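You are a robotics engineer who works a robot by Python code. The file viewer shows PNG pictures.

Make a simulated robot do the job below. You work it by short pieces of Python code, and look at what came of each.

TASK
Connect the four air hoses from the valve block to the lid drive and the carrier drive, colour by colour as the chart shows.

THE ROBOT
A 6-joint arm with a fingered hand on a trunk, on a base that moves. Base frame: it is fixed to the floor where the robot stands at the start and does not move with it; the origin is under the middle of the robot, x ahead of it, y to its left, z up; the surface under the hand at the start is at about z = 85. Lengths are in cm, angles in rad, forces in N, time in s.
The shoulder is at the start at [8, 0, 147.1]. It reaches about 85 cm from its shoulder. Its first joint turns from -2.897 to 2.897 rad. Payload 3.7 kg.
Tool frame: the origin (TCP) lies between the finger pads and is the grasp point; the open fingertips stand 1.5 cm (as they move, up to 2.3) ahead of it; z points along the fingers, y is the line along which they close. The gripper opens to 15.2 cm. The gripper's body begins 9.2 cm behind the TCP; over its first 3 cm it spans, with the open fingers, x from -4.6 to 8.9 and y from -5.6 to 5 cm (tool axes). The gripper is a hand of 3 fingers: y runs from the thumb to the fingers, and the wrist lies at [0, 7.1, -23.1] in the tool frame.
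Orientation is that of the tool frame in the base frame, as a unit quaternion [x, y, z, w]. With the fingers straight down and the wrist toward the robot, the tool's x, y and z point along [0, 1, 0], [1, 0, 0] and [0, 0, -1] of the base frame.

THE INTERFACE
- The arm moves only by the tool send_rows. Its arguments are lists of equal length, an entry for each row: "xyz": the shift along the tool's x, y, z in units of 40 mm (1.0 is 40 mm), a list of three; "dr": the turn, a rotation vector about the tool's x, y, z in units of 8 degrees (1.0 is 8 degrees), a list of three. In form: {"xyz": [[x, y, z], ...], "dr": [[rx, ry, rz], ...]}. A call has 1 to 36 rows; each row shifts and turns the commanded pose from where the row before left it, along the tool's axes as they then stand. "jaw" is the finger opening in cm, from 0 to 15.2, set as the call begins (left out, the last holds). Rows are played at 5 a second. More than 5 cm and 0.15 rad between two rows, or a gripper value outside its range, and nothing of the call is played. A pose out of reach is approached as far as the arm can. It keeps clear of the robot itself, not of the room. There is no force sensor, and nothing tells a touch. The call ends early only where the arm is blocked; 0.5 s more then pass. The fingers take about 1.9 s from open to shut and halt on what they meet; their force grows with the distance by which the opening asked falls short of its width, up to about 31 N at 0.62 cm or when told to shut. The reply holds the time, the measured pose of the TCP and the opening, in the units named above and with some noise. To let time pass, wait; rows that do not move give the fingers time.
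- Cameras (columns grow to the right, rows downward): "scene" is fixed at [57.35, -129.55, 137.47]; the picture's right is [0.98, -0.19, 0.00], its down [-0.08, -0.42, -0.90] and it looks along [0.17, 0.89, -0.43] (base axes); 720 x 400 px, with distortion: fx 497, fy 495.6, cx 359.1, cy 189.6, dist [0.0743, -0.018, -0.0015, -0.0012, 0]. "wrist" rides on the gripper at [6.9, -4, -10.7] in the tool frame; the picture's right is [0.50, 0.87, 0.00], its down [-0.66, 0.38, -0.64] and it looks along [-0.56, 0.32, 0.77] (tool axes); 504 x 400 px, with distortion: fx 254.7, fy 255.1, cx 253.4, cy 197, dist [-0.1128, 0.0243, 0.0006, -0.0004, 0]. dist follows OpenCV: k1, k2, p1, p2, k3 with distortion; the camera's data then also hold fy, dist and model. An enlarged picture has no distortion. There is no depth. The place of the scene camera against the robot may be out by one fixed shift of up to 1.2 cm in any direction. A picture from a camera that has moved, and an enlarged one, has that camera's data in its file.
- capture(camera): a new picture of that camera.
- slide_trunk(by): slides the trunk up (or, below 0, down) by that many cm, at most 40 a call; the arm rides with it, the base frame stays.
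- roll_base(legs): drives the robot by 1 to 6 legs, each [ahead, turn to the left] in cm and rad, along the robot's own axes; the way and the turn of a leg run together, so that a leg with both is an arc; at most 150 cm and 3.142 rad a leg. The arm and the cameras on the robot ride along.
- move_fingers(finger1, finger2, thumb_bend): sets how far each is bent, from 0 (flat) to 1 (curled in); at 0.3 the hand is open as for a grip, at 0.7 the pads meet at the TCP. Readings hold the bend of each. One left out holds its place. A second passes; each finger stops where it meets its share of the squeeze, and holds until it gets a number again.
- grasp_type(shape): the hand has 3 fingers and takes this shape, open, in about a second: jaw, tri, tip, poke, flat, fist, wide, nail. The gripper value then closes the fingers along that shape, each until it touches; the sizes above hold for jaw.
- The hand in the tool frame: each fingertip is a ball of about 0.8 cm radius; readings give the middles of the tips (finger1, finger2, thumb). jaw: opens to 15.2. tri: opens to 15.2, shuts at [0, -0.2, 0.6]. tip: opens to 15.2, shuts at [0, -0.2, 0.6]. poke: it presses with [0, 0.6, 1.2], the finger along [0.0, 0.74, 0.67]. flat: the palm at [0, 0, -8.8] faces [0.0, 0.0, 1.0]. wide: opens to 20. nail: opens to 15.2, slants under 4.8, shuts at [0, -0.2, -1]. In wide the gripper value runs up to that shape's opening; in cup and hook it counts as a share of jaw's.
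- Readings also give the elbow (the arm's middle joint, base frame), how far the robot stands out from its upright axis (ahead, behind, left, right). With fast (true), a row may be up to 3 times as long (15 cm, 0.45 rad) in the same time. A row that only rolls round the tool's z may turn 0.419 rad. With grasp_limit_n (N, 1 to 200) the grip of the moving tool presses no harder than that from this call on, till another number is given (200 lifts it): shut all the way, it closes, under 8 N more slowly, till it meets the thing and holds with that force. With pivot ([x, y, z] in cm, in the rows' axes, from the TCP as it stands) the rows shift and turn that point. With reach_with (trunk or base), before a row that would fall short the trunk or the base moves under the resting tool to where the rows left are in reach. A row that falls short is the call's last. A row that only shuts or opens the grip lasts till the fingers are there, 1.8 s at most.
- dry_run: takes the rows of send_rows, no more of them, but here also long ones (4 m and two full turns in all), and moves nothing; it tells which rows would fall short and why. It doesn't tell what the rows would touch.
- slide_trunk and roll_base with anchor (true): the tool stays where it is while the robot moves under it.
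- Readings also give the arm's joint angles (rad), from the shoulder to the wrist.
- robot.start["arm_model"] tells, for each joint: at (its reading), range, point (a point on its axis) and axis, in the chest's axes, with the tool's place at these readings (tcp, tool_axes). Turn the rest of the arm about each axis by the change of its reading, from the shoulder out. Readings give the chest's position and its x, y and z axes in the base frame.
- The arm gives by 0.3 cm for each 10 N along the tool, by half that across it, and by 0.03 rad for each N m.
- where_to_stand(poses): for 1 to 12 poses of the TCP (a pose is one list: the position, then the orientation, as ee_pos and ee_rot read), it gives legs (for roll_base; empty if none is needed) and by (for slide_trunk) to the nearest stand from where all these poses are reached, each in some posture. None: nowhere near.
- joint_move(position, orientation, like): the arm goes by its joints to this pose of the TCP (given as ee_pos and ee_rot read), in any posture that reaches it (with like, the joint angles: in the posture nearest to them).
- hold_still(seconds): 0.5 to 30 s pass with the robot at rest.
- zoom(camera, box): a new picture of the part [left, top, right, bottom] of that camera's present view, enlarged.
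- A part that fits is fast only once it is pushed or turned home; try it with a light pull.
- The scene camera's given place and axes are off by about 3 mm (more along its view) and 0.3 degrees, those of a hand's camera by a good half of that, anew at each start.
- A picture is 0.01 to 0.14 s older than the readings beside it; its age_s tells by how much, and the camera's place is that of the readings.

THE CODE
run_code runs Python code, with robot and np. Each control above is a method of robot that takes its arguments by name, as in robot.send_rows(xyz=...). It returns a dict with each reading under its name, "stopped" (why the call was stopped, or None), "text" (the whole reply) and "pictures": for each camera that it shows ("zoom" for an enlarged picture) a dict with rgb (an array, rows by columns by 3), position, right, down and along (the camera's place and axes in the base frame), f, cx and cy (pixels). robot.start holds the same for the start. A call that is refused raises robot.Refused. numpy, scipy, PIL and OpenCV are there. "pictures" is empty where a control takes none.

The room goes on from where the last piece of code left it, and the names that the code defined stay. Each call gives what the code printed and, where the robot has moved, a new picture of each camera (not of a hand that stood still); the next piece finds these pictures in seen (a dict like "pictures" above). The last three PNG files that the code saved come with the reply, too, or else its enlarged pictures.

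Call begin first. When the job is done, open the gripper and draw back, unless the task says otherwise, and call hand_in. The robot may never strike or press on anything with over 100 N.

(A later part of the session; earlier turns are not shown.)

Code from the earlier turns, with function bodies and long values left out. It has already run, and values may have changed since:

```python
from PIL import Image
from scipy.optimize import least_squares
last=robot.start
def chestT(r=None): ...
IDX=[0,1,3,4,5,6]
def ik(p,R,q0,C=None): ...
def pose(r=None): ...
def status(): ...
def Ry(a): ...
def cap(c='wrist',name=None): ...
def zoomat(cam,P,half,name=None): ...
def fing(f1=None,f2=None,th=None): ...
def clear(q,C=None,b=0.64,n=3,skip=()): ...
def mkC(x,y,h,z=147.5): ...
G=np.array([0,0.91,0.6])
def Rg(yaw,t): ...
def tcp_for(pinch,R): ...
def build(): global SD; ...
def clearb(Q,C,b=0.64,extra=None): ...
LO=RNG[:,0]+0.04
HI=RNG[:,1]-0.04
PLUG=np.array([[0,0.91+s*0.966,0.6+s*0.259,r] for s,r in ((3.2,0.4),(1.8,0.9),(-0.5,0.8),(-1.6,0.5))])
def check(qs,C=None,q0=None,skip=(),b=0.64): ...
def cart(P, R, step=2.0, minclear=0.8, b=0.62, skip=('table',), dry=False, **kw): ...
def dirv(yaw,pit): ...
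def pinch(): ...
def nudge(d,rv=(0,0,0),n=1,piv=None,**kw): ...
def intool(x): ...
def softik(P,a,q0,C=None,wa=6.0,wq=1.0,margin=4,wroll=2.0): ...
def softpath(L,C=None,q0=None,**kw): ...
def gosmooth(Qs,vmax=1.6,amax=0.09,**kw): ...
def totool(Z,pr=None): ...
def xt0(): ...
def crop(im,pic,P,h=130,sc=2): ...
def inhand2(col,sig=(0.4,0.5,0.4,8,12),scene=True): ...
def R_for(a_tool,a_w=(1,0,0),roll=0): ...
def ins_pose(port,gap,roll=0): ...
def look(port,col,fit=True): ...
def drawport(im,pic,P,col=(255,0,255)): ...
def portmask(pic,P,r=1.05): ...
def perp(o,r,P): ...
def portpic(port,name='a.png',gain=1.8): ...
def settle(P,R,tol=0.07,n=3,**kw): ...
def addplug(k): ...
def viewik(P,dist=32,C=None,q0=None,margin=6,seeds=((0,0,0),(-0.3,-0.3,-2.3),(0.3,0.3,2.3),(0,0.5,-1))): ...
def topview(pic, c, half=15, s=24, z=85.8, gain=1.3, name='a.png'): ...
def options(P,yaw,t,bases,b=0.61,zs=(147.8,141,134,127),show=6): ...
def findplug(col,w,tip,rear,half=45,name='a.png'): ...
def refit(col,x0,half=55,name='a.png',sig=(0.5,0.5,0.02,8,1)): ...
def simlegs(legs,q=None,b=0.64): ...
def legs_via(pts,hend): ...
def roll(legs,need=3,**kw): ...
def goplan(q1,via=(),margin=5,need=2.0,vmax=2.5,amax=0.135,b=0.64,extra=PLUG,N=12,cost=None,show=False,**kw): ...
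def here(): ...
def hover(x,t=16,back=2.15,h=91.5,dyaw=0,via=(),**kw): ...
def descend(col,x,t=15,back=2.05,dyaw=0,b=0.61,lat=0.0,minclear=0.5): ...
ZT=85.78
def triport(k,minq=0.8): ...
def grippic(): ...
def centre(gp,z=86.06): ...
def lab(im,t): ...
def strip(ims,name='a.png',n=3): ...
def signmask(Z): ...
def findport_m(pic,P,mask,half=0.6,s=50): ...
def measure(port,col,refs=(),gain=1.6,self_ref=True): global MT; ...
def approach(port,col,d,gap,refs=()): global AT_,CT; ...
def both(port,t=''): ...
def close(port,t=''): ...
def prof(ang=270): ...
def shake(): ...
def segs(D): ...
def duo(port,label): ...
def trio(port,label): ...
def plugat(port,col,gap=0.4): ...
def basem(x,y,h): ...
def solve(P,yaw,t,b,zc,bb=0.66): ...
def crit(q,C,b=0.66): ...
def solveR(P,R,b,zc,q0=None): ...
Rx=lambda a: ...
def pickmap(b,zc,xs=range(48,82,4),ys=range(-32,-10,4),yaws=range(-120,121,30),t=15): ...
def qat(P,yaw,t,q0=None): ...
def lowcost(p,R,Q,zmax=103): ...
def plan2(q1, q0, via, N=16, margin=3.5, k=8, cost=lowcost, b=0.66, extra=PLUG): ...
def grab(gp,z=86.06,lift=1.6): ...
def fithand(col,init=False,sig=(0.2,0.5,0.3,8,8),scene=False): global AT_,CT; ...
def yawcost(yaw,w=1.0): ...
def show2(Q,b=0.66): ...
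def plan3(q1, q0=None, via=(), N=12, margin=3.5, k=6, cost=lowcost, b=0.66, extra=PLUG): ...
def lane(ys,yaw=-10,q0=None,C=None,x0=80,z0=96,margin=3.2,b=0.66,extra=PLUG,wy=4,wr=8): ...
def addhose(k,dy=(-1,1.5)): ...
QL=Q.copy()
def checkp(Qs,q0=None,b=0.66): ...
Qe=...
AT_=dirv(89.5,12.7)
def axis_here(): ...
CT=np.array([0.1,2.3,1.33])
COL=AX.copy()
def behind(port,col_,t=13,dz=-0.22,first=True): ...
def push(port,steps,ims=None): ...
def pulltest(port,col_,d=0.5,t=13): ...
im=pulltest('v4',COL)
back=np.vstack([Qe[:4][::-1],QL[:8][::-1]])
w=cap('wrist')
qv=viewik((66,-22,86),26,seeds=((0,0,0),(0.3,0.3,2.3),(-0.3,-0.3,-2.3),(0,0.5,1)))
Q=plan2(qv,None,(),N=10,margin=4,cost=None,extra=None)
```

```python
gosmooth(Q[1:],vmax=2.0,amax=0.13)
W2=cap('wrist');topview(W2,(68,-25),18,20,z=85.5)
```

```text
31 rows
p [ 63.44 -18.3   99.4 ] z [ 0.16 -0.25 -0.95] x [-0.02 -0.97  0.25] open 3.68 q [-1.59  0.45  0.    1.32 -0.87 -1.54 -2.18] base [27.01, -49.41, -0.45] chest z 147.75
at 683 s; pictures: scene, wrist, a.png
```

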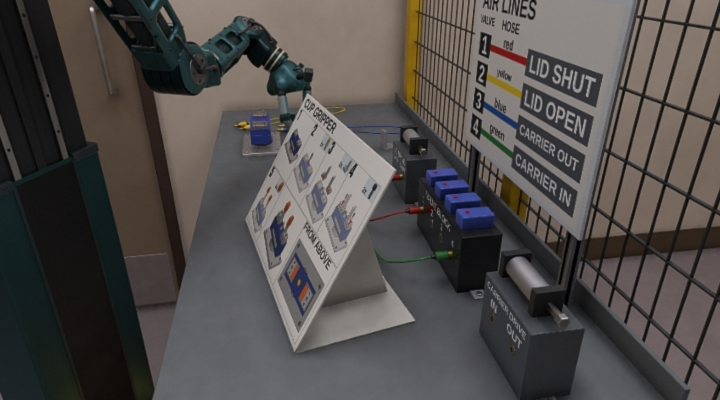

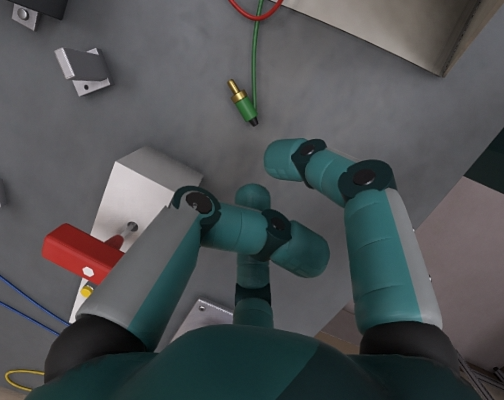

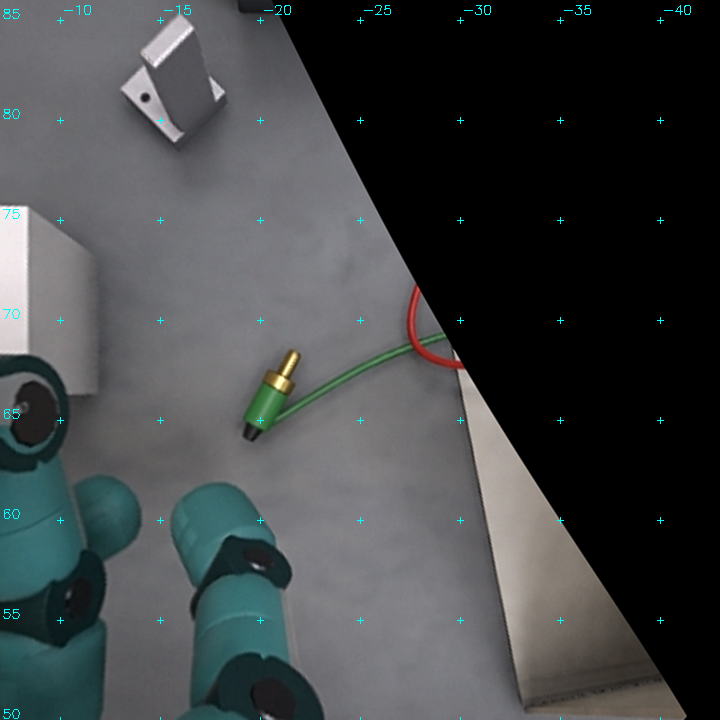

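```python
xB=refit('green',np.r_[67.1,-21.1,ZT,-28,0],35)
b,z=here()
for zc in (147.7,144):
    print(zc);pickmap(b[0],zc,xs=(61,63,65,66.5),ys=(-24,-22,-20,-18),yaws=(-30,0,30,60,90,120))
```

```text
plug [ 67.13 -21.1   85.81 -28.8    0.87] 253
147.7
61 -24:[-30,0] -22:[-30,0,30,60] -20:[-30,0,30,60,90] -18:[-30,0,30,60,90,120]
63 -24:[-30,0] -22:[-30,0,30,60,120] -20:[-30,0,30,60,90,120] -18:[-30,0,30,60,90,120]
65 -24:[] -22:[-30,0,30,60,120] -20:[0,30,60,90,120] -18:[30,60,90,120]
66.5 -24:[] -22:[] -20:[0,30,60,90,120] -18:[30,60]
144
61 -24:[-30,0] -22:[-30,0] -20:[-30,0,90] -18:[-30,0,30,90,120]
63 -24:[] -22:[-30,0,120] -20:[-30,0,30,90,120] -18:[-30,0,30,60,90,120]
65 -24:[] -22:[-30] -20:[0,30,60,90,120] -18:[30,60,90,120]
66.5 -24:[] -22:[] -20:[0,30,60,90,120] -18:[30,60,90,120]
at 683 s; pictures: a.png
```

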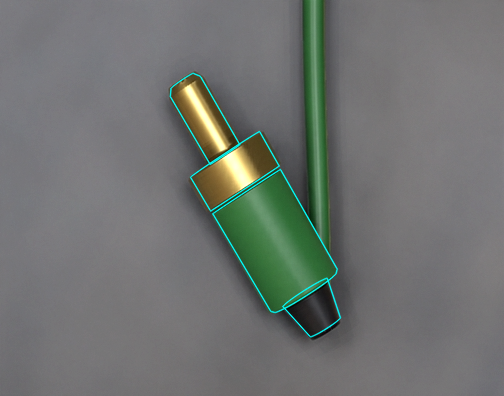

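```python
boot=xB[:3]-3.47*dirv(xB[3],0);print(boot)
for a_,yw in ((-28.8,0),(-28.8,15),(0,15),(25,30),(50,50)):
    for t in (10,15):
        qat(boot+2.8*dirv(a_,0)+[0,0,0.7],yw,t)
```

```text
[ 64.09 -19.43  85.81]
q [-1.21  0.65  0.    0.59  0.35 -1.64  0.7 ] err 0.0 [('arm-sign', 1.2), ('hand-wbox', 4.2), ('hand-lever', 5.6)]
q [-1.24  0.55  0.    0.78  0.3  -1.65  0.76] err 0.0 [('arm-sign', 1.9), ('hand-wbox', 4.2), ('hand-lever', 6.2)]
q [-1.22  0.67  0.    0.54  0.24 -1.68  0.47] err 0.0 [('arm-sign', 1.6), ('hand-wbox', 4.2), ('hand-hosels', 6.0)]
q [-1.24  0.55  0.    0.78  0.21 -1.71  0.51] err 0.0 [('arm-sign', 1.9), ('hand-wbox', 4.3), ('hand-sign', 5.9)]
q [-1.23  0.82  0.    0.24  0.25 -1.51  0.44] err 0.16 [('hand-wbox', 3.0), ('arm-sign', 3.3), ('hand-hosels', 6.5)]
q [-1.25  0.62  0.    0.65  0.22 -1.65  0.51] err 0.0 [('arm-sign', 2.7), ('hand-wbox', 3.0), ('hand-hosels', 6.8)]
q [-1.26  0.82  0.    0.24  0.14 -1.54  0.24] err 0.63 [('hand-wbox', 2.4), ('arm-sign', 4.4), ('hand-lever', 6.9)]
q [-1.27  0.67  0.    0.56  0.12 -1.64  0.28] err 0.0 [('hand-wbox', 2.3), ('arm-sign', 3.7), ('hand-lever', 6.9)]
q [-1.3   0.82  0.    0.24 -0.01 -1.55 -0.02] err 0.79 [('hand-wbox', 3.1), ('arm-sign', 5.7), ('hand-lever', 6.9)]
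q [-1.3   0.69  0.    0.52 -0.01 -1.64 -0.03] err 0.0 [('hand-wbox', 2.9), ('arm-sign', 4.6), ('hand-lever', 6.9)]
at 683 s; pictures: none, as the robot has not moved
```

```python
g0=boot+2.8*dirv(xB[3],0)
qh=qat((g0[0],g0[1],90),0,17)
Q=plan2(qh,None,(),N=12,margin=3.5,cost=None,extra=None,b=0.62);m=check(Q[1:],b=0.62,skip=('table',));assert m>2.2
fing(0.62,0.62,None)
gosmooth(Q[1:],vmax=2.0,amax=0.13)
x=refit('green',xB,55);boot=x[:3]-3.47*dirv(x[3],0);g0=boot+2.8*dirv(x[3],0)
cart((g0[0],g0[1],86.65),Rg(0,17),step=0.8,b=0.62,minclear=1.2)
Image.fromarray(lab(grippic(),'down')).save('b.png')
```

```text
q [-1.25  0.48  0.    1.04  0.29 -1.8   0.82] err 0.0 [('arm-sign', 3.1), ('hand-wbox', 4.2), ('hand-sign', 6.3)]
min clear [('arm-sign', 3.1), ('hand-lever', 3.4), ('hand-wbox', 3.4), ('hand-sign', 3.4), ('hand-hosels', 5.5)]
[0.62, 0.62, 1.0] [[2.04, 1.24, 0.61], [-2.0, 1.1, 0.6], [-0.03, 2.98, -3.87]] 3.77
32 rows
p [ 65.44 -20.82  90.14] z [ 0.29 -0.   -0.96] x [ 0.  1. -0.] open 3.76 q [-1.25  0.48  0.    1.04  0.29 -1.8   0.82] base [27.01, -49.41, -0.45] chest z 147.75
plug [ 67.04 -21.32  85.82 -28.97   1.78] 322
cart: worst ('arm-sign', 2.3) ikerr 0.0 q [-1.25  0.51  0.    0.86  0.28 -1.66  0.78]
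  pinch [ 66.52 -21.07  86.85] ang err [ 0.01 -0.09 -0.08]
at 692 s; pictures: scene, wrist, a.png, b.png
```

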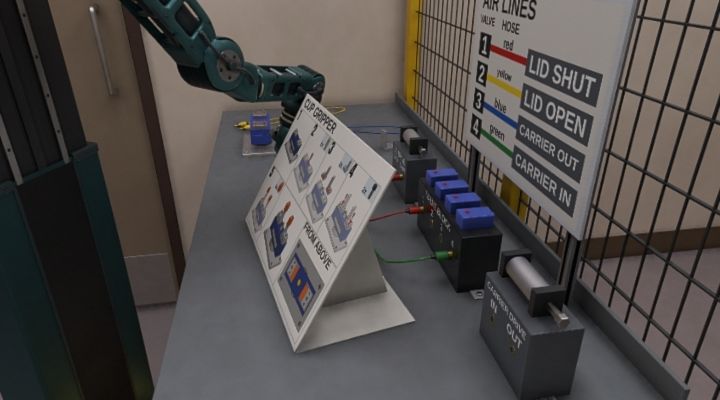

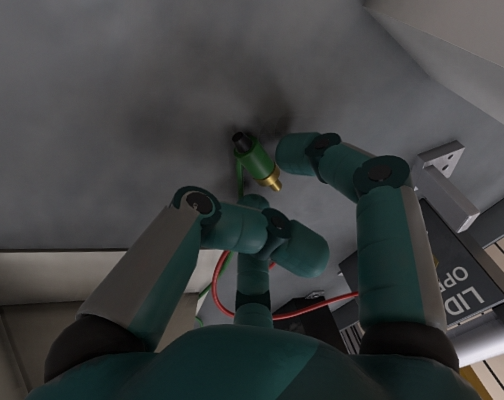

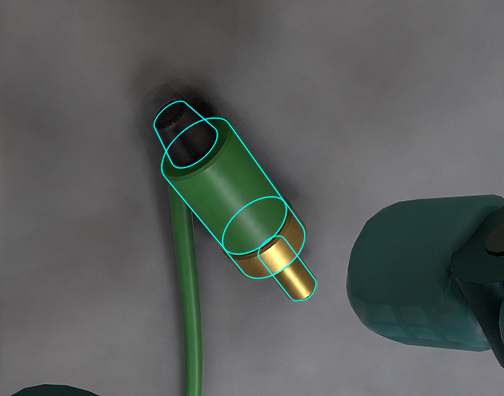

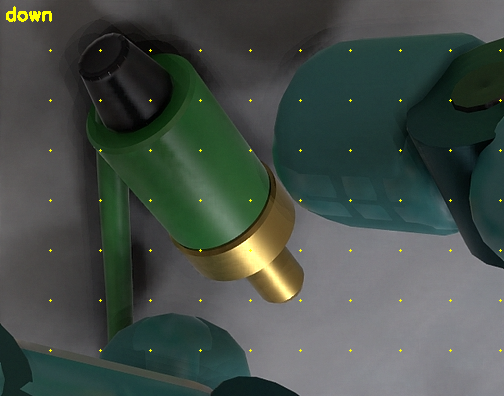

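```python
nudge((0,0,86.55-pinch()[2]));fing(0.645,0.645,None);ims=[]
for a_,yw in ((-10,8),(10,18),(30,30),(50,44)):
    g=boot+2.8*dirv(a_,0);cart((g[0],g[1],86.5),Rg(yw,17),step=0.5,b=0.645,minclear=1.2)
    if a_ in(10,50):ims.append(lab(grippic(),str(a_)))
fing(0.61,0.61,None);ims.append(lab(grippic(),'open'));strip(ims,'b.png')
```

```text
[0.64, 0.64, 1.0] [[1.78, 1.0, 0.52], [-1.81, 1.06, 0.57], [-0.03, 2.98, -3.87]] 3.73
cart: worst ('arm-sign', 2.4) ikerr 0.0 q [-1.26  0.55  0.    0.78  0.24 -1.65  0.64]
  pinch [ 66.69 -20.17  86.51] ang err [ 0.02 -0.04  0.21]
cart: worst ('arm-sign', 2.7) ikerr 0.0 q [-1.27  0.58  0.    0.72  0.19 -1.66  0.48]
  pinch [ 66.82 -19.1   86.48] ang err [ 0.   -0.19 -0.52]
cart: worst ('hand-wbox', 2.3) ikerr 0.0 q [-1.28  0.6   0.    0.68  0.12 -1.67  0.29]
  pinch [ 66.39 -18.14  86.52] ang err [0.04 0.35 0.27]
cart: worst ('hand-wbox', 2.4) ikerr 0.0 q [-1.3   0.61  0.    0.67  0.03 -1.68  0.07]
  pinch [ 65.86 -17.57  86.47] ang err [-0.2  -0.23 -0.23]
[0.61, 0.61, 1.0] [[2.22, 1.29, 0.65], [-2.18, 1.28, 0.57], [-0.03, 2.98, -3.87]] 3.8
at 698 s; pictures: scene, wrist, b.png
```

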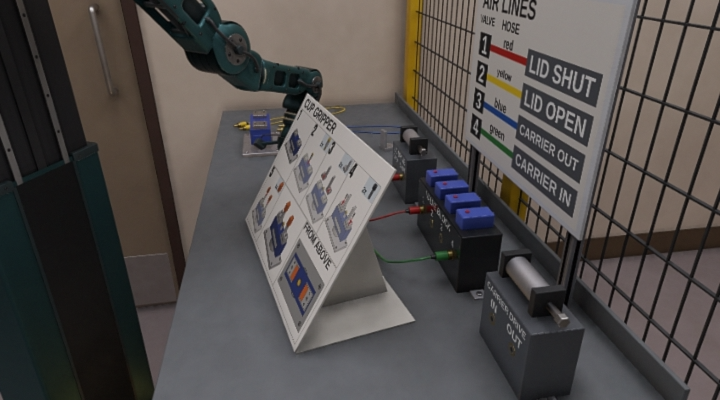

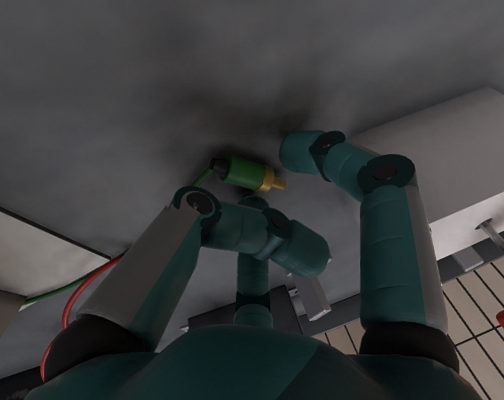

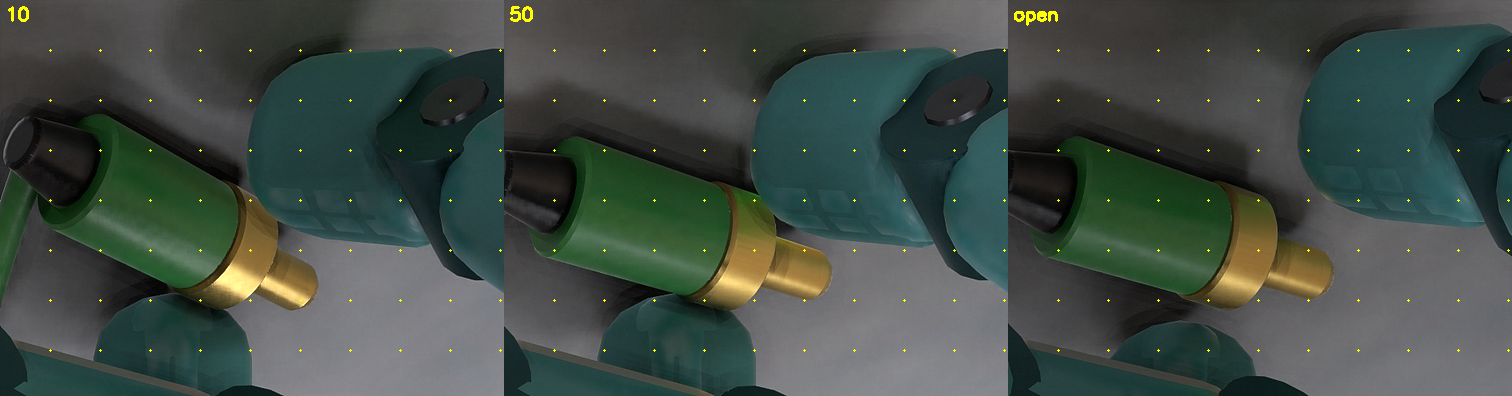

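```python
pp,R_=pose();c=pp+R_@np.array([0,1.3,1.3])
x=refit('green',np.r_[c,42,0],60,'c.png');gp=x[:3]-1.75*dirv(x[3],0)
Rp=Rg(x[3]+4,15);cart((gp[0],gp[1],86.4),Rp,step=0.5,b=0.61,minclear=1.2);settle((gp[0],gp[1],86.4),Rp,0.12,2)
x=refit('green',x,60,'c.png');gp=x[:3]-1.75*dirv(x[3],0);print(gp-pinch())
grab(gp,86.05)
xh=fithand('green',True)
```

```text
plug [ 66.33 -17.43  85.78  42.45   1.34] 279
cart: worst ('hand-wbox', 3.0) ikerr 0.0 q [-1.29  0.58  0.    0.72  0.01 -1.74  0.03]
  pinch [ 65.12 -18.66  86.38] ang err [0.2  0.48 0.12]
  settled [ 65.12 -18.66  86.38]
plug [ 66.34 -17.45  85.76  42.58   1.22] 218
[-0.07  0.03 -0.62]
[ 64.95 -18.55  86.11]
[0.64, 0.64, 1.0] [[1.72, 1.0, 0.64], [-1.69, 1.04, 0.65], [-0.03, 2.98, -3.87]] 3.73
[0.65, 0.64, 1.0] [[1.55, 0.96, 0.54], [-1.69, 1.04, 0.65], [-0.03, 2.98, -3.87]] 3.75
[0.66, 0.65, 1.0] [[1.52, 0.75, 0.45], [-1.69, 0.9, 0.65], [-0.03, 2.98, -3.87]] 3.65
[0.68, 0.65, 1.0] [[1.07, 0.5, 0.58], [-1.43, 0.84, 0.64], [-0.03, 2.98, -3.87]] 3.68
[[0.97, 0.66, 0.64], [-1.53, 0.83, 0.82], [-0.03, 2.98, -3.87]] [ 65.04 -18.54  87.77]
in hand [ 0.14  2.28  1.51 82.97 12.6 ] 189
tips [[0.97, 0.66, 0.64], [-1.53, 0.83, 0.82]]
at 706 s; pictures: scene, wrist, c.png, b.png, a.png
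```

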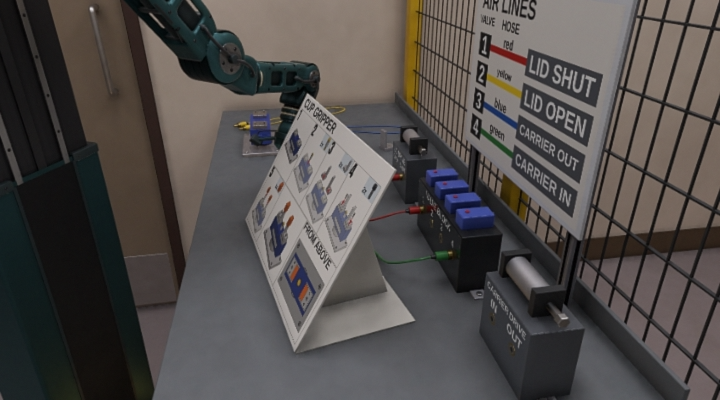

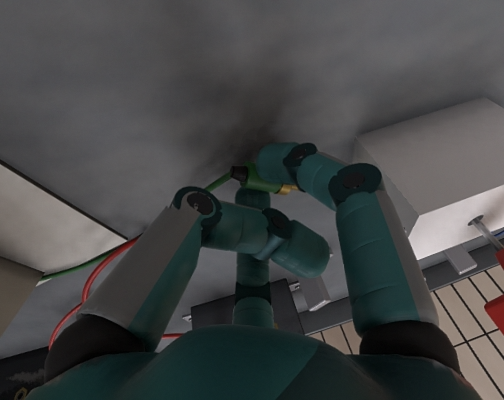

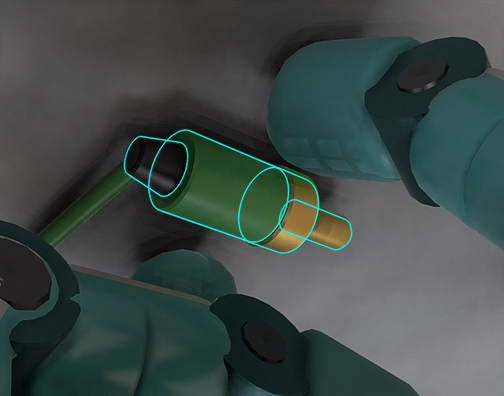

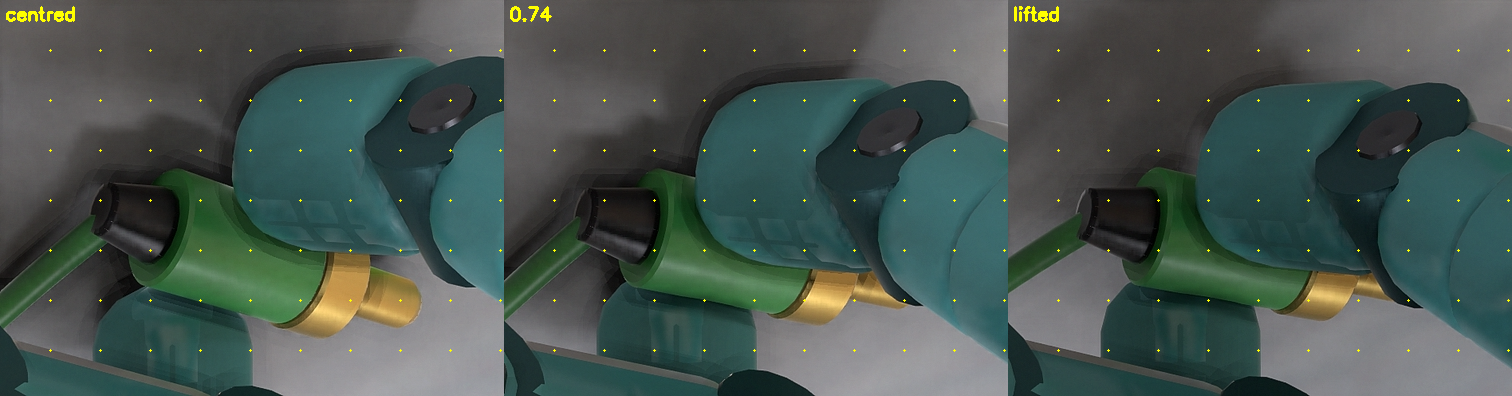

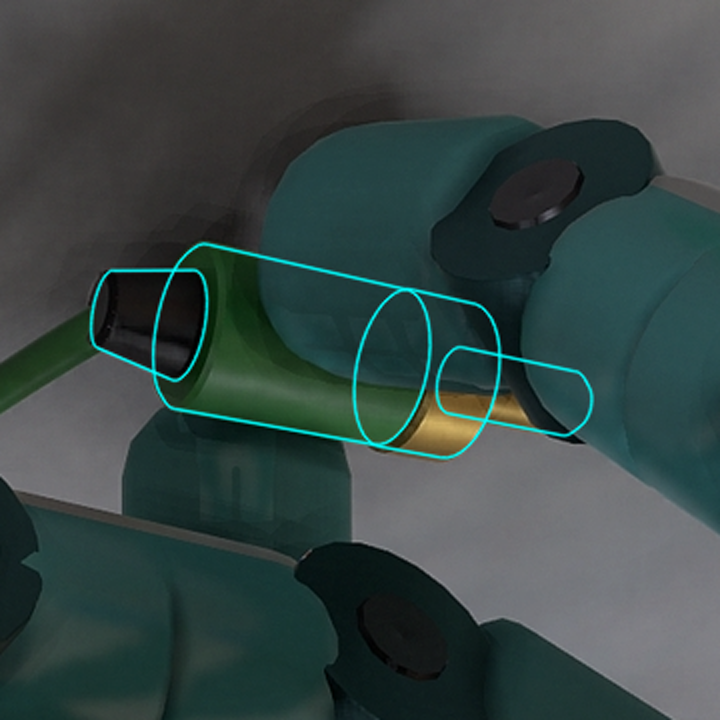

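```python
def setdown(col):
    p=pinch();nudge((0,0,86.15-p[2]),n=3);pp,R_=pose();c=pp+R_@CT;a=R_@AT_
    fing(0.64,0.64,None);fing(0.61,0.61,None);nudge((0,0,0.25))
    return refit(col,np.r_[c,np.degrees(np.arctan2(a[1],a[0])),0],60,'c.png')
def centre(gp,z=86.06):
    p=pinch();nudge((gp[0]-p[0],gp[1]-p[1],z-p[2]),n=2,grasp_limit_n=200);print(pinch())
    fing(0.64,0.64,None);fing(None,0.662,None);fing(0.655,None,None)
x=setdown('green');gp=x[:3]-1.75*dirv(x[3],0)
Rp=Rg(x[3]+7,15);cart((gp[0],gp[1],86.4),Rp,step=0.5,b=0.61,minclear=1.2);settle((gp[0],gp[1],86.4),Rp,0.12,2)
x=refit('green',x,60,'c.png');gp=x[:3]-1.75*dirv(x[3],0)+0.08*dirv(x[3]-90,0);print(gp-pinch())
grab(gp,86.03)
xh=fithand('green',True)
```

```text
[0.64, 0.65, 1.0] [[1.71, 1.07, 0.52], [-1.39, 0.71, 0.72], [-0.03, 2.95, -4.01]] 3.8
[0.61, 0.61, 1.0] [[2.15, 1.3, 0.63], [-2.39, 1.32, 0.58], [-0.03, 2.95, -4.01]] 3.93
plug [ 65.99 -17.21  85.77  46.28   1.32] 178
cart: worst ('hand-wbox', 4.1) ikerr 0.0 q [-1.3   0.58  0.    0.73 -0.04 -1.74 -0.08]
  pinch [ 64.74 -18.5   86.45] ang err [-0.27 -0.04 -0.05]
  settled [ 64.74 -18.5   86.45]
plug [ 65.99 -17.27  85.73  46.19   1.15] 176
[ 0.1  -0.09 -0.72]
[ 64.91 -18.55  85.94]
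[0.64, 0.62, 1.0] [[1.64, 1.03, 0.72], [-1.93, 1.16, 0.54], [-0.03, 2.95, -4.01]] 3.86
[0.64, 0.67, 1.0] [[1.64, 1.03, 0.72], [-1.24, 0.81, 0.57], [-0.03, 2.95, -4.01]] 3.82
[0.64, 0.69, 1.0] [[1.78, 1.04, 0.42], [-1.03, 0.57, 0.44], [-0.03, 2.95, -4.01]] 3.66
[0.65, 0.68, 1.0] [[1.48, 0.84, 0.77], [-1.05, 0.52, 0.58], [-0.03, 2.95, -4.01]] 3.96
[[1.58, 0.85, 0.86], [-1.05, 0.59, 0.58], [-0.03, 2.95, -4.01]] [ 64.91 -18.58  87.49]
in hand [ 0.01  2.19  1.41 97.92 12.82] 107
tips [[1.58, 0.85, 0.86], [-1.05, 0.59, 0.58]]
at 717 s; pictures: scene, wrist, c.png, b.png, a.png
```

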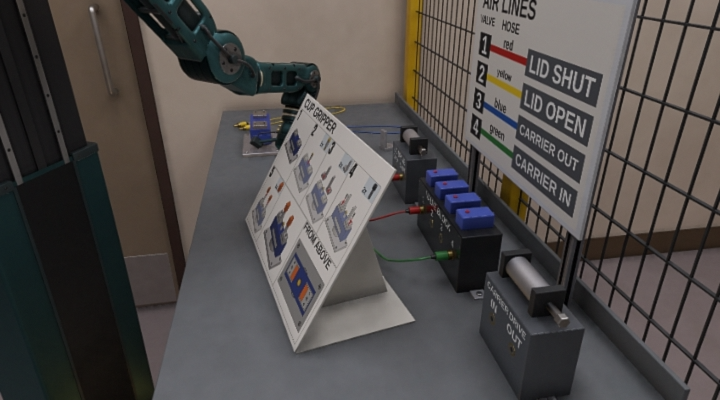

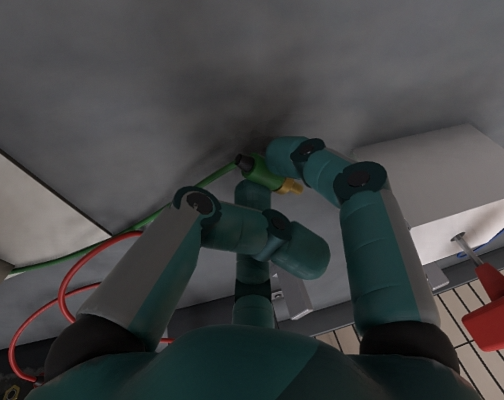

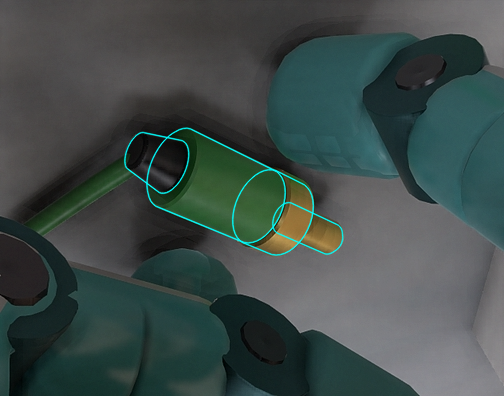

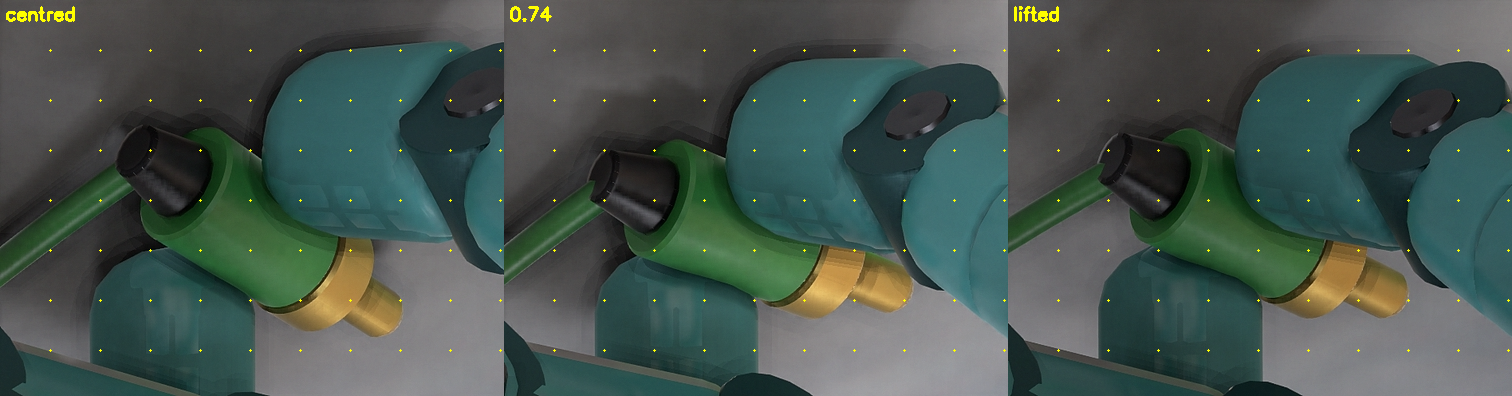

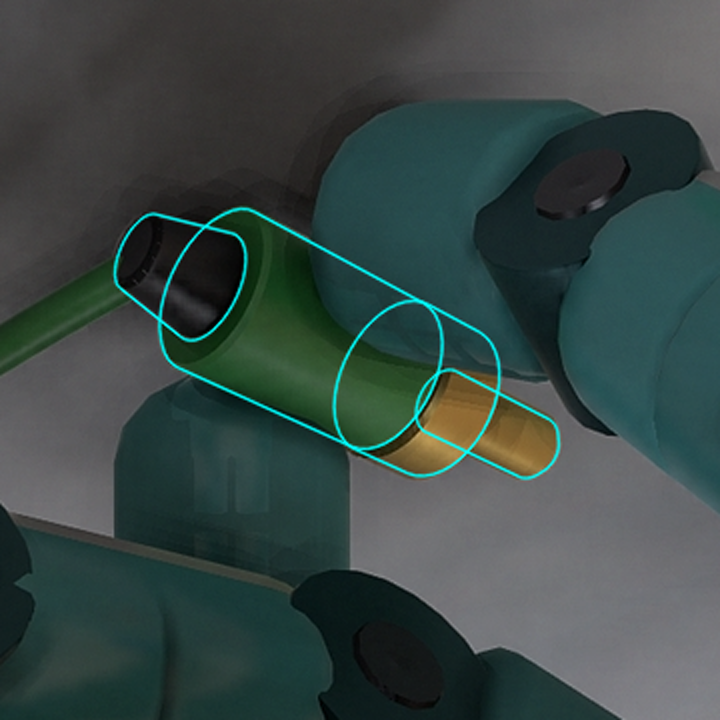

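```python
i1=shake()
cart((61.0,-22.0,89),Rg(45,15),step=0.8,b=0.66,minclear=2)
cart((60.5,-22.0,92.5),Rg(45,22),step=0.8,b=0.66,minclear=2)
strip([i1,lab(grippic(),'up')])
```

```text
[[1.58, 0.85, 0.86], [-1.05, 0.59, 0.58], [-0.03, 2.95, -4.01]]
cart: worst ('hand-sign', 2.2) ikerr 0.16 q [-1.31  0.34  0.    1.24  0.03 -2.01  0.08]
  pinch [ 60.84 -22.05  88.82] ang err [ 0.08 -0.28  0.04]
cart: worst ('hand-sign', 1.9) ikerr 1.16 q [-1.33  0.2   0.    1.53  0.03 -2.01  0.1 ]
Traceback (most recent call last):
  File "code200", line 4, in <module>
    cart((60.5,-22.0,92.5),Rg(45,22),step=0.8,b=0.66,minclear=2)
    ~~~~^^^^^^^^^^^^^^^^^^^^^^^^^^^^^^^^^^^^^^^^^^^^^^^^^^^^^^^^
  File "code41", line 12, in cart
    if worst[1]<minclear or emax>0.25:raise RuntimeError('not run')
                                      ^^^^^^^^^^^^^^^^^^^^^^^^^^^^^
RuntimeError: not run
at 721 s; pictures: scene, wrist, 1165_zoom.png
```

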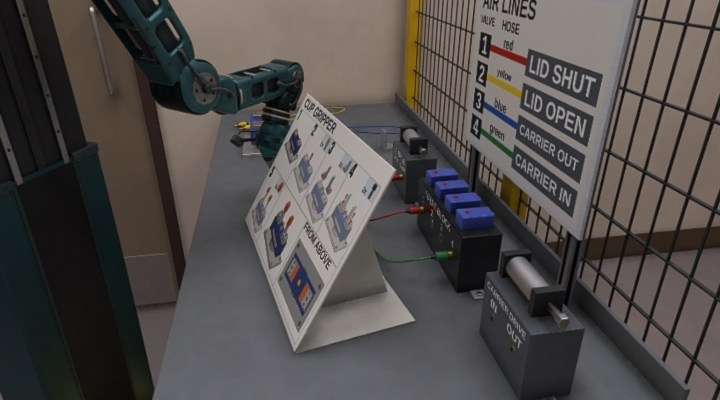

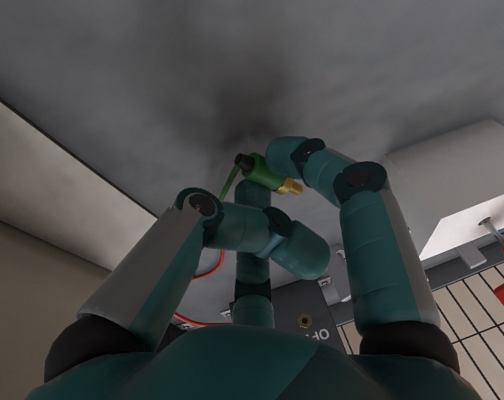

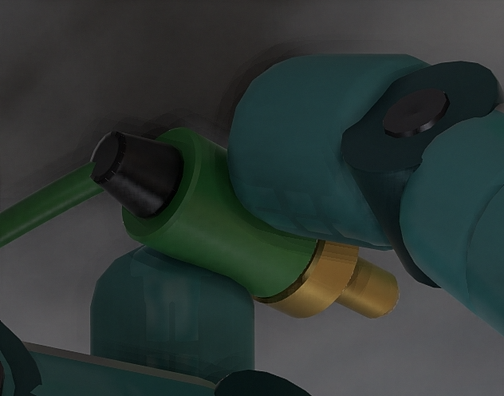

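```python
for P_,yw,t in (((62,-21,93),80,22),((63,-21,96),80,30),((63,-21,96),100,22),((63,-21,96),60,33)):qat(P_,yw,t)
```

```text
q [-1.27  0.3   0.    1.45 -0.19 -2.   -0.64] err 0.0 [('hand-sign', -0.1), ('arm-sign', 1.1), ('hand-wbox', 8.7)]
q [-1.2   0.24  0.    1.62 -0.12 -2.   -0.69] err 0.0 [('hand-sign', -1.8), ('arm-sign', -0.3), ('hand-wbox', 8.9)]
q [-1.23  0.35  0.    1.48 -0.28 -2.   -1.07] err 0.0 [('hand-sign', -0.3), ('arm-sign', 0.6), ('hand-wbox', 8.3)]
q [-1.24  0.18  0.    1.7  -0.03 -1.99 -0.27] err 0.0 [('hand-sign', -0.2), ('arm-sign', 1.9), ('hand-wbox', 8.7)]
at 721 s; pictures: none, as the robot has not moved
```

```python
def freepath(L,q0=None,C=None,margin=3.2,b=0.66,extra=PLUG,wy=1.5,wr=5,wp=2.0):
    q=np.array(last['joint angles']) if q0 is None else np.array(q0);C=chestT() if C is None else C;Q=[];lo=LO.copy();lo[5]=-1.985
    for P,yw in L:
        qp=q.copy();P=np.array(P,float)
        def res(x):
            qq=np.zeros(7);qq[IDX]=x;d,p,R=clearb(qq,C,b,extra);g=p[0]+R[0]@G;a=R[0]@np.array([0,0.966,0.259]);dy=(np.arctan2(a[1],a[0])-np.radians(yw)+np.pi)%(2*np.pi)-np.pi
            return np.r_[wp*(g-P),wy*dy,1.0*a[2],wr*R[0][2,0],1.0*(x-qp[IDX]),np.maximum(0,margin-d[0])**1.5*0.8]
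        s=least_squares(res,np.clip(q[IDX],lo[IDX]+1e-3,HI[IDX]-1e-3),bounds=(lo[IDX],HI[IDX]),max_nfev=80,diff_step=1e-4);q=np.zeros(7);q[IDX]=s.x;Q.append(q)
    return np.array(Q)
Q=freepath([((61.5,-21.5,91),30),((62,-21.5,94),10),((63.5,-21.5,97),0),((67,-22,99.5),-10),((72,-23.5,100.5),-10),((76.5,-26,100),-15)],wy=2.5);show2(Q);checkp(Q)
```

```text
[-1.33  0.26  0.    1.42  0.11 -1.98  0.34] [ 61.5 -21.5  91. ] yaw/pitch 32 7 roll 0.0 [('hand-sign', 3.2), ('arm-sign', 4.4)]
[-1.36  0.25  0.    1.55  0.18 -1.98  0.73] [ 62.  -21.5  94. ] yaw/pitch 13 10 roll 0.01 [('hand-sign', 3.9), ('arm-sign', 6.8)]
[-1.38  0.27  0.    1.61  0.17 -1.98  0.96] [ 63.5 -21.5  97. ] yaw/pitch 1 14 roll 0.01 [('hand-sign', 4.8), ('hand-wbox', 7.8)]
[-1.35  0.35  0.    1.58  0.14 -1.98  1.1 ] [ 67.  -22.   99.5] yaw/pitch -9 17 roll 0.01 [('hand-sign', 4.6), ('arm-sign', 7.9)]
[-1.24  0.43  0.    1.48  0.13 -1.98  1.03] [ 72.  -23.5 100.5] yaw/pitch -11 17 roll 0.01 [('hand-sign', 3.1), ('arm-sign', 5.9)]
[-1.11  0.52  0.    1.32  0.17 -1.96  0.98] [ 76.5 -26.  100. ] yaw/pitch -15 14 roll 0.01 [('hand-sign', 3.5), ('arm-sign', 5.3)]
plug min 2.8 min clear [('hand-sign', 2.5), ('arm-sign', 3.7), ('hand-lever', 7.1), ('hand-wbox', 7.6), ('hand-hosels', 8.5)]
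at 721 s; pictures: none, as the robot has not moved
```

```python
QU=Q.copy();gosmooth(QU[:4],vmax=0.9,amax=0.06)
Image.fromarray(lab(grippic(),'up')).save('a.png');print(last['fingertips'])
```

```text
25 rows
p [ 65.85 -22.04  99.68] z [ 0.53 -0.07 -0.85] x [0.16 0.99 0.01] open 4.01 q [-1.35  0.35  0.    1.59  0.14 -1.99  1.1 ] base [27.01, -49.41, -0.45] chest z 147.75
[[1.58, 0.85, 0.86], [-1.05, 0.59, 0.58], [-0.03, 2.95, -4.01]]
at 727 s; pictures: scene, wrist, a.png
```

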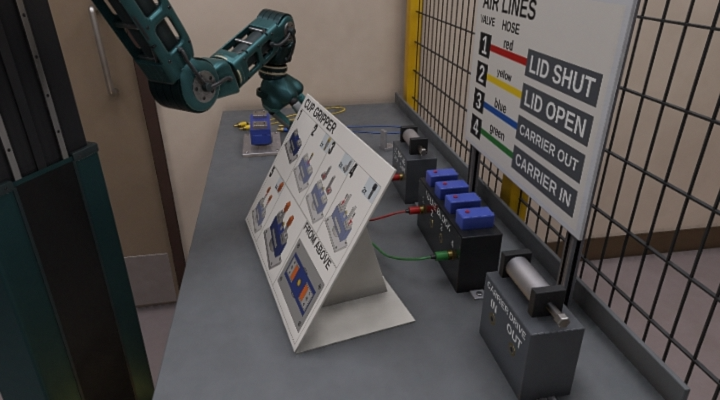

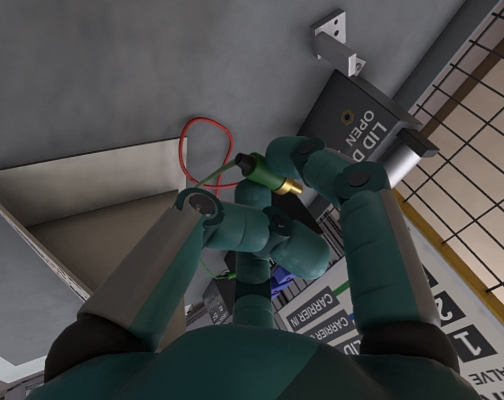

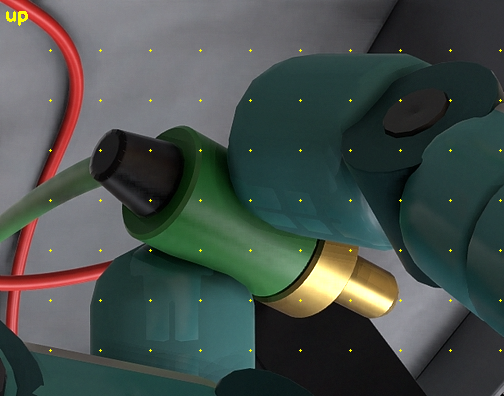

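```python
PLUG[0]=(-0.1,3.4,1.7,0.35)
Ql=lane([-29,-33,-37,-41,-45,-49,-53,-57,-61,-65,-69,-72],yaw=[-15,-18,-20,-22,-25,-28,-30,-30,-30,-28,-25,-20],q0=QU[5],margin=3.0,z0=98,wr=4);show2(Ql);checkp(np.vstack([QU[4:],Ql]))
b,z=here();x0,y0,h0=b[0]
for s in (0,2,3.5,5,6):
    C=mkC(x0+s*np.cos(h0),y0+s*np.sin(h0),h0,147.75);row=[]
    for P_,yw,t in (((79.5,-74,95),-15,24),((80.5,-78.2,93.5),0,20),((81.4,-78.2,91.0),8,13),((83.4,-78.2,90.4),0,12)):
        R=Rg(yw,t);q,e=ik(tcp_for(P_,R),R,[0,0.6,0,0.9,-0.3,-1.8,-0.3],C);row.append((round(e,2),q[3].round(2),q[5].round(2),clear(q,C,0.66,1,('table','car'))[0]))
    print(s,round(basem(x0+s*np.cos(h0),y0+s*np.sin(h0),h0),1),*row)
```

```text
[-0.99  0.58  0.    1.17  0.24 -1.96  0.87] [ 78.7 -29.   98.3] yaw/pitch -15 8 roll 0.01 [('hand-sign', 4.4), ('arm-sign', 4.7)]
[-0.89  0.6   0.    1.13  0.27 -1.98  0.83] [ 80.  -33.   97.8] yaw/pitch -18 4 roll -0.0 [('arm-sign', 4.2), ('hand-lid', 4.5)]
[-0.81  0.58  0.    1.13  0.25 -1.98  0.79] [ 81.2 -37.   97.2] yaw/pitch -21 4 roll -0.0 [('arm-sign', 3.8), ('hand-lidc', 4.0)]
[-0.76  0.45  0.    1.33  0.2  -1.98  0.78] [ 79.9 -41.   96.3] yaw/pitch -24 9 roll -0.0 [('arm-sign', 2.8), ('hand-sign', 4.1)]
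[-0.7   0.38  0.    1.44  0.16 -1.98  0.76] [ 80.  -45.   96.7] yaw/pitch -26 12 roll 0.0 [('arm-sign', 2.8), ('hand-sign', 2.9)]
[-0.63  0.37  0.    1.49  0.11 -1.98  0.75] [ 80.9 -49.   97.7] yaw/pitch -30 16 roll -0.01 [('hand-sign', 2.8), ('arm-sign', 3.0)]
[-0.56  0.37  0.    1.48  0.08 -1.98  0.73] [ 81.2 -53.   97.8] yaw/pitch -33 17 roll -0.03 [('hand-sign', 2.7), ('arm-sign', 2.9)]
[-0.5   0.38  0.    1.46  0.03 -1.98  0.7 ] [ 81.4 -57.   97.9] yaw/pitch -35 18 roll -0.07 [('hand-sign', 2.6), ('arm-sign', 2.8)]
[-0.43  0.4   0.    1.43 -0.02 -1.98  0.65] [ 81.5 -61.   98. ] yaw/pitch -37 18 roll -0.11 [('hand-sign', 2.5), ('hand-valve', 2.7)]
[-0.36  0.44  0.    1.36 -0.08 -1.98  0.56] [ 81.7 -65.   98.1] yaw/pitch -36 18 roll -0.16 [('hand-sign', 2.4), ('hand-valve', 2.6)]
[-0.24  0.51  0.    1.25 -0.07 -1.98  0.37] [ 82.5 -69.   97.8] yaw/pitch -32 14 roll -0.14 [('hand-sign', 2.2), ('hand-valves', 2.2)]
[-0.22  0.53  0.    1.19 -0.16 -1.91  0.35] [ 82.9 -71.9  97.6] yaw/pitch -31 17 roll -0.22 [('hand-sign', 2.5), ('arm-sign', 2.7)]
plug min 1.8 min clear [('hand-valve', 2.0), ('hand-valves', 2.1), ('hand-sign', 2.2), ('arm-sign', 2.7), ('hand-car', 3.2)]
0 10.2 (np.float64(0.0), np.float64(1.16), np.float64(-1.95), ('hand-sign', -2.7)) (np.float64(0.0), np.float64(0.7), np.float64(-1.74), ('hand-sign', 1.4)) (np.float64(1.75), np.float64(0.24), np.float64(-1.49), ('hand-sign', 1.8)) (np.float64(3.28), np.float64(0.24), np.float64(-1.48), ('arm-sign', 3.1))
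2 8.6 (np.float64(0.0), np.float64(1.28), np.float64(-2.0), ('hand-sign', -2.7)) (np.float64(0.0), np.float64(0.9), np.float64(-1.84), ('hand-sign', 1.4)) (np.float64(0.57), np.float64(0.24), np.float64(-1.52), ('hand-sign', 2.6)) (np.float64(2.09), np.float64(0.24), np.float64(-1.52), ('hand-carc', 3.5))
3.5 7.3 (np.float64(0.5), np.float64(1.36), np.float64(-2.01), ('arm-sign', -2.7)) (np.float64(0.0), np.float64(1.02), np.float64(-1.89), ('hand-sign', 1.4)) (np.float64(0.0), np.float64(0.48), np.float64(-1.66), ('hand-sign', 3.0)) (np.float64(1.21), np.float64(0.24), np.float64(-1.54), ('hand-carc', 3.1))
5 5.9 (np.float64(1.02), np.float64(1.43), np.float64(-2.01), ('arm-sign', -2.9)) (np.float64(0.0), np.float64(1.13), np.float64(-1.93), ('hand-sign', 1.4)) (np.float64(0.0), np.float64(0.71), np.float64(-1.78), ('arm-sign', 2.1)) (np.float64(0.33), np.float64(0.24), np.float64(-1.56), ('hand-carc', 2.6))
6 5.0 (np.float64(1.32), np.float64(1.48), np.float64(-2.01), ('arm-sign', -3.0)) (np.float64(0.0), np.float64(1.19), np.float64(-1.96), ('hand-sign', 1.4)) (np.float64(0.0), np.float64(0.82), np.float64(-1.83), ('arm-sign', 1.5)) (np.float64(0.0), np.float64(0.45), np.float64(-1.69), ('hand-carc', 2.3))
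at 727 s; pictures: none, as the robot has not moved
```

```python
gosmooth(np.vstack([QU[4:],Ql[:5]]),vmax=1.1,amax=0.06)
i1=lab(grippic(),'y-45');print(last['fingertips']);Image.fromarray(i1).save('a.png')
```

```text
35 rows
p [ 78.89 -44.52  96.84] z [ 0.41 -0.2  -0.89] x [0.45 0.9  0.01] open 3.99 q [-0.69  0.39  0.    1.44  0.17 -1.99  0.76] base [27.01, -49.41, -0.45] chest z 147.75
[[1.58, 0.85, 0.86], [-1.05, 0.59, 0.58], [-0.03, 2.95, -4.01]]
at 734 s; pictures: scene, wrist, a.png
```

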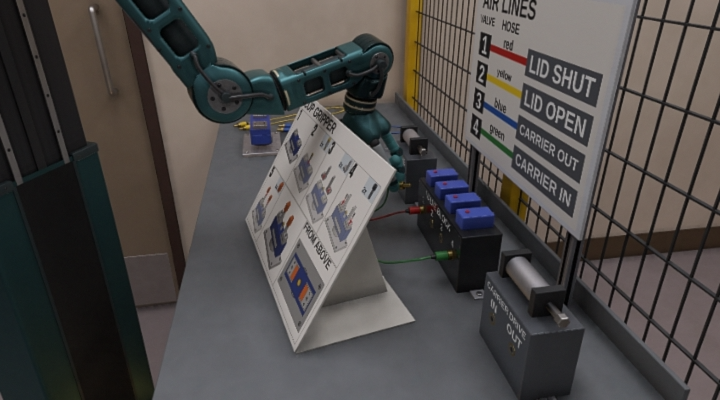

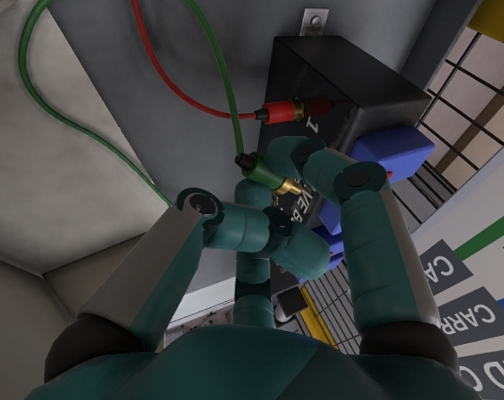

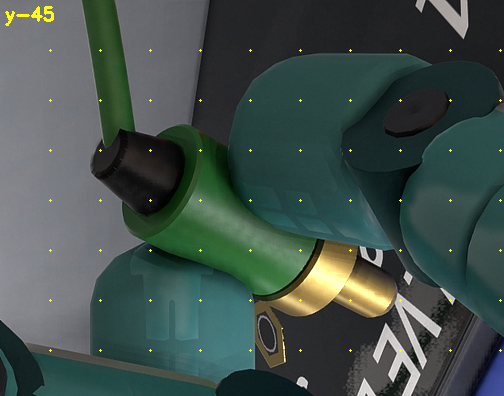

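```python
gosmooth(Ql[5:10],vmax=1.0,amax=0.06)
i1=lab(grippic(),'y-65');print(last['fingertips']);Image.fromarray(i1).save('a.png')
Q=freepath([((82,-69,96.5),-22),((81.8,-72,95),-14),((81.5,-75,94),-6),((81.3,-77,93.3),0)],margin=2.8,wy=3,wr=3,wp=1.0);show2(Q);checkp(Q)
```

```text
27 rows
p [ 80.79 -64.42  98.05] z [ 0.35 -0.46 -0.82] x [ 0.62  0.77 -0.17] open 3.99 q [-0.36  0.43  0.    1.37 -0.09 -1.98  0.57] base [27.01, -49.41, -0.45] chest z 147.75
[[1.58, 0.85, 0.86], [-1.05, 0.59, 0.58], [-0.03, 2.95, -4.01]]
[-0.24  0.53  0.    1.17 -0.1  -1.98  0.3 ] [ 81.9 -69.1  96.5] yaw/pitch -28 11 roll -0.18 [('hand-valve', 2.2), ('hand-sign', 2.4)]
[-0.13  0.72  0.    0.79 -0.14 -1.95 -0.09] [ 81.8 -71.6  95. ] yaw/pitch -14 -1 roll -0.11 [('hand-sign', 2.4), ('arm-sign', 3.1)]
[-0.08  0.84  0.    0.5  -0.22 -1.82 -0.15] [ 80.6 -75.   94. ] yaw/pitch -11 -4 roll -0.14 [('hand-sign', 2.2), ('arm-sign', 2.7)]
[ 0.    0.83  0.    0.5  -0.22 -1.74 -0.39] [ 80.4 -77.   93.3] yaw/pitch -3 -1 roll -0.04 [('arm-sign', 2.7), ('hand-sign', 2.7)]
plug min 1.2 min clear [('hand-valve', 2.0), ('hand-sign', 2.2), ('hand-valves', 2.3), ('arm-sign', 2.4), ('hand-car', 2.9)]
at 740 s; pictures: scene, wrist, a.png
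```

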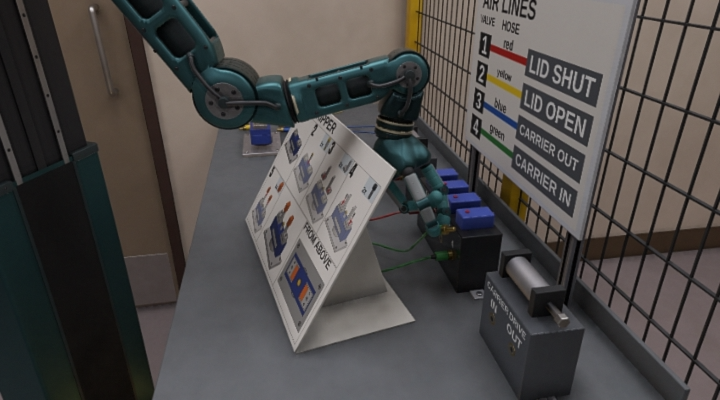

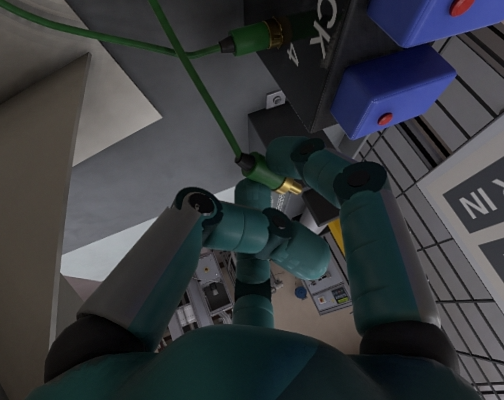

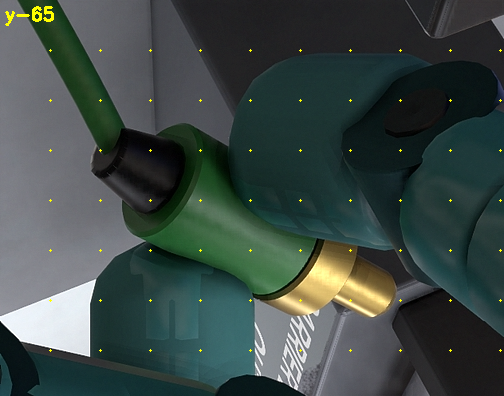

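```python
gosmooth(Q,vmax=0.9,amax=0.055)
Image.fromarray(lab(grippic(),'y-77')).save('a.png');print(last['fingertips'])
def simanchor(S):
    p,R=pose();x0,y0,h0=last['robot x, y, heading'];q=np.array(last['joint angles']);zc=last['chest position'][2]
    C0=chestT()
    for s in S:
        C=C0.copy();C[:2,3]+=s*np.array([np.cos(h0),np.sin(h0)]);q,e=ik(p,R,q,C);print(s,q,round(e,2),clear(q,C,0.66,3))
simanchor((0,2,4,5,6,7))
```

```text
25 rows
p [ 79.28 -76.97  93.49] z [ 0.23 -0.05 -0.97] x [ 0.04  1.   -0.04] open 3.99 q [ 0.    0.83  0.    0.49 -0.22 -1.74 -0.39] base [27.01, -49.41, -0.45] chest z 147.75
[[1.58, 0.85, 0.86], [-0.92, 0.58, 0.59], [-0.03, 2.95, -4.01]]
0 [ 0.    0.83  0.    0.5  -0.22 -1.74 -0.4 ] 0.0 [('arm-sign', 2.7), ('hand-sign', 2.7), ('hand-car', 3.6)]
2 [ 0.    0.69  0.    0.79 -0.23 -1.88 -0.43] 0.0 [('arm-sign', 2.7), ('hand-sign', 2.7), ('hand-car', 3.6)]
4 [ 0.01  0.59  0.    0.97 -0.23 -1.96 -0.45] 0.0 [('arm-sign', 2.2), ('hand-sign', 2.7), ('hand-car', 3.6)]
5 [ 0.01  0.55  0.    1.04 -0.24 -2.   -0.46] 0.0 [('arm-sign', 1.9), ('hand-sign', 2.7), ('hand-car', 3.6)]
6 [ 0.01  0.51  0.    1.1  -0.24 -2.01 -0.47] 0.33 [('arm-sign', 1.4), ('hand-sign', 2.9), ('hand-car', 3.5)]
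7 [ 0.01  0.48  0.    1.14 -0.24 -2.01 -0.48] 0.86 [('arm-sign', 0.9), ('hand-sign', 3.1), ('hand-car', 3.3)]
at 745 s; pictures: scene, wrist, a.png
```

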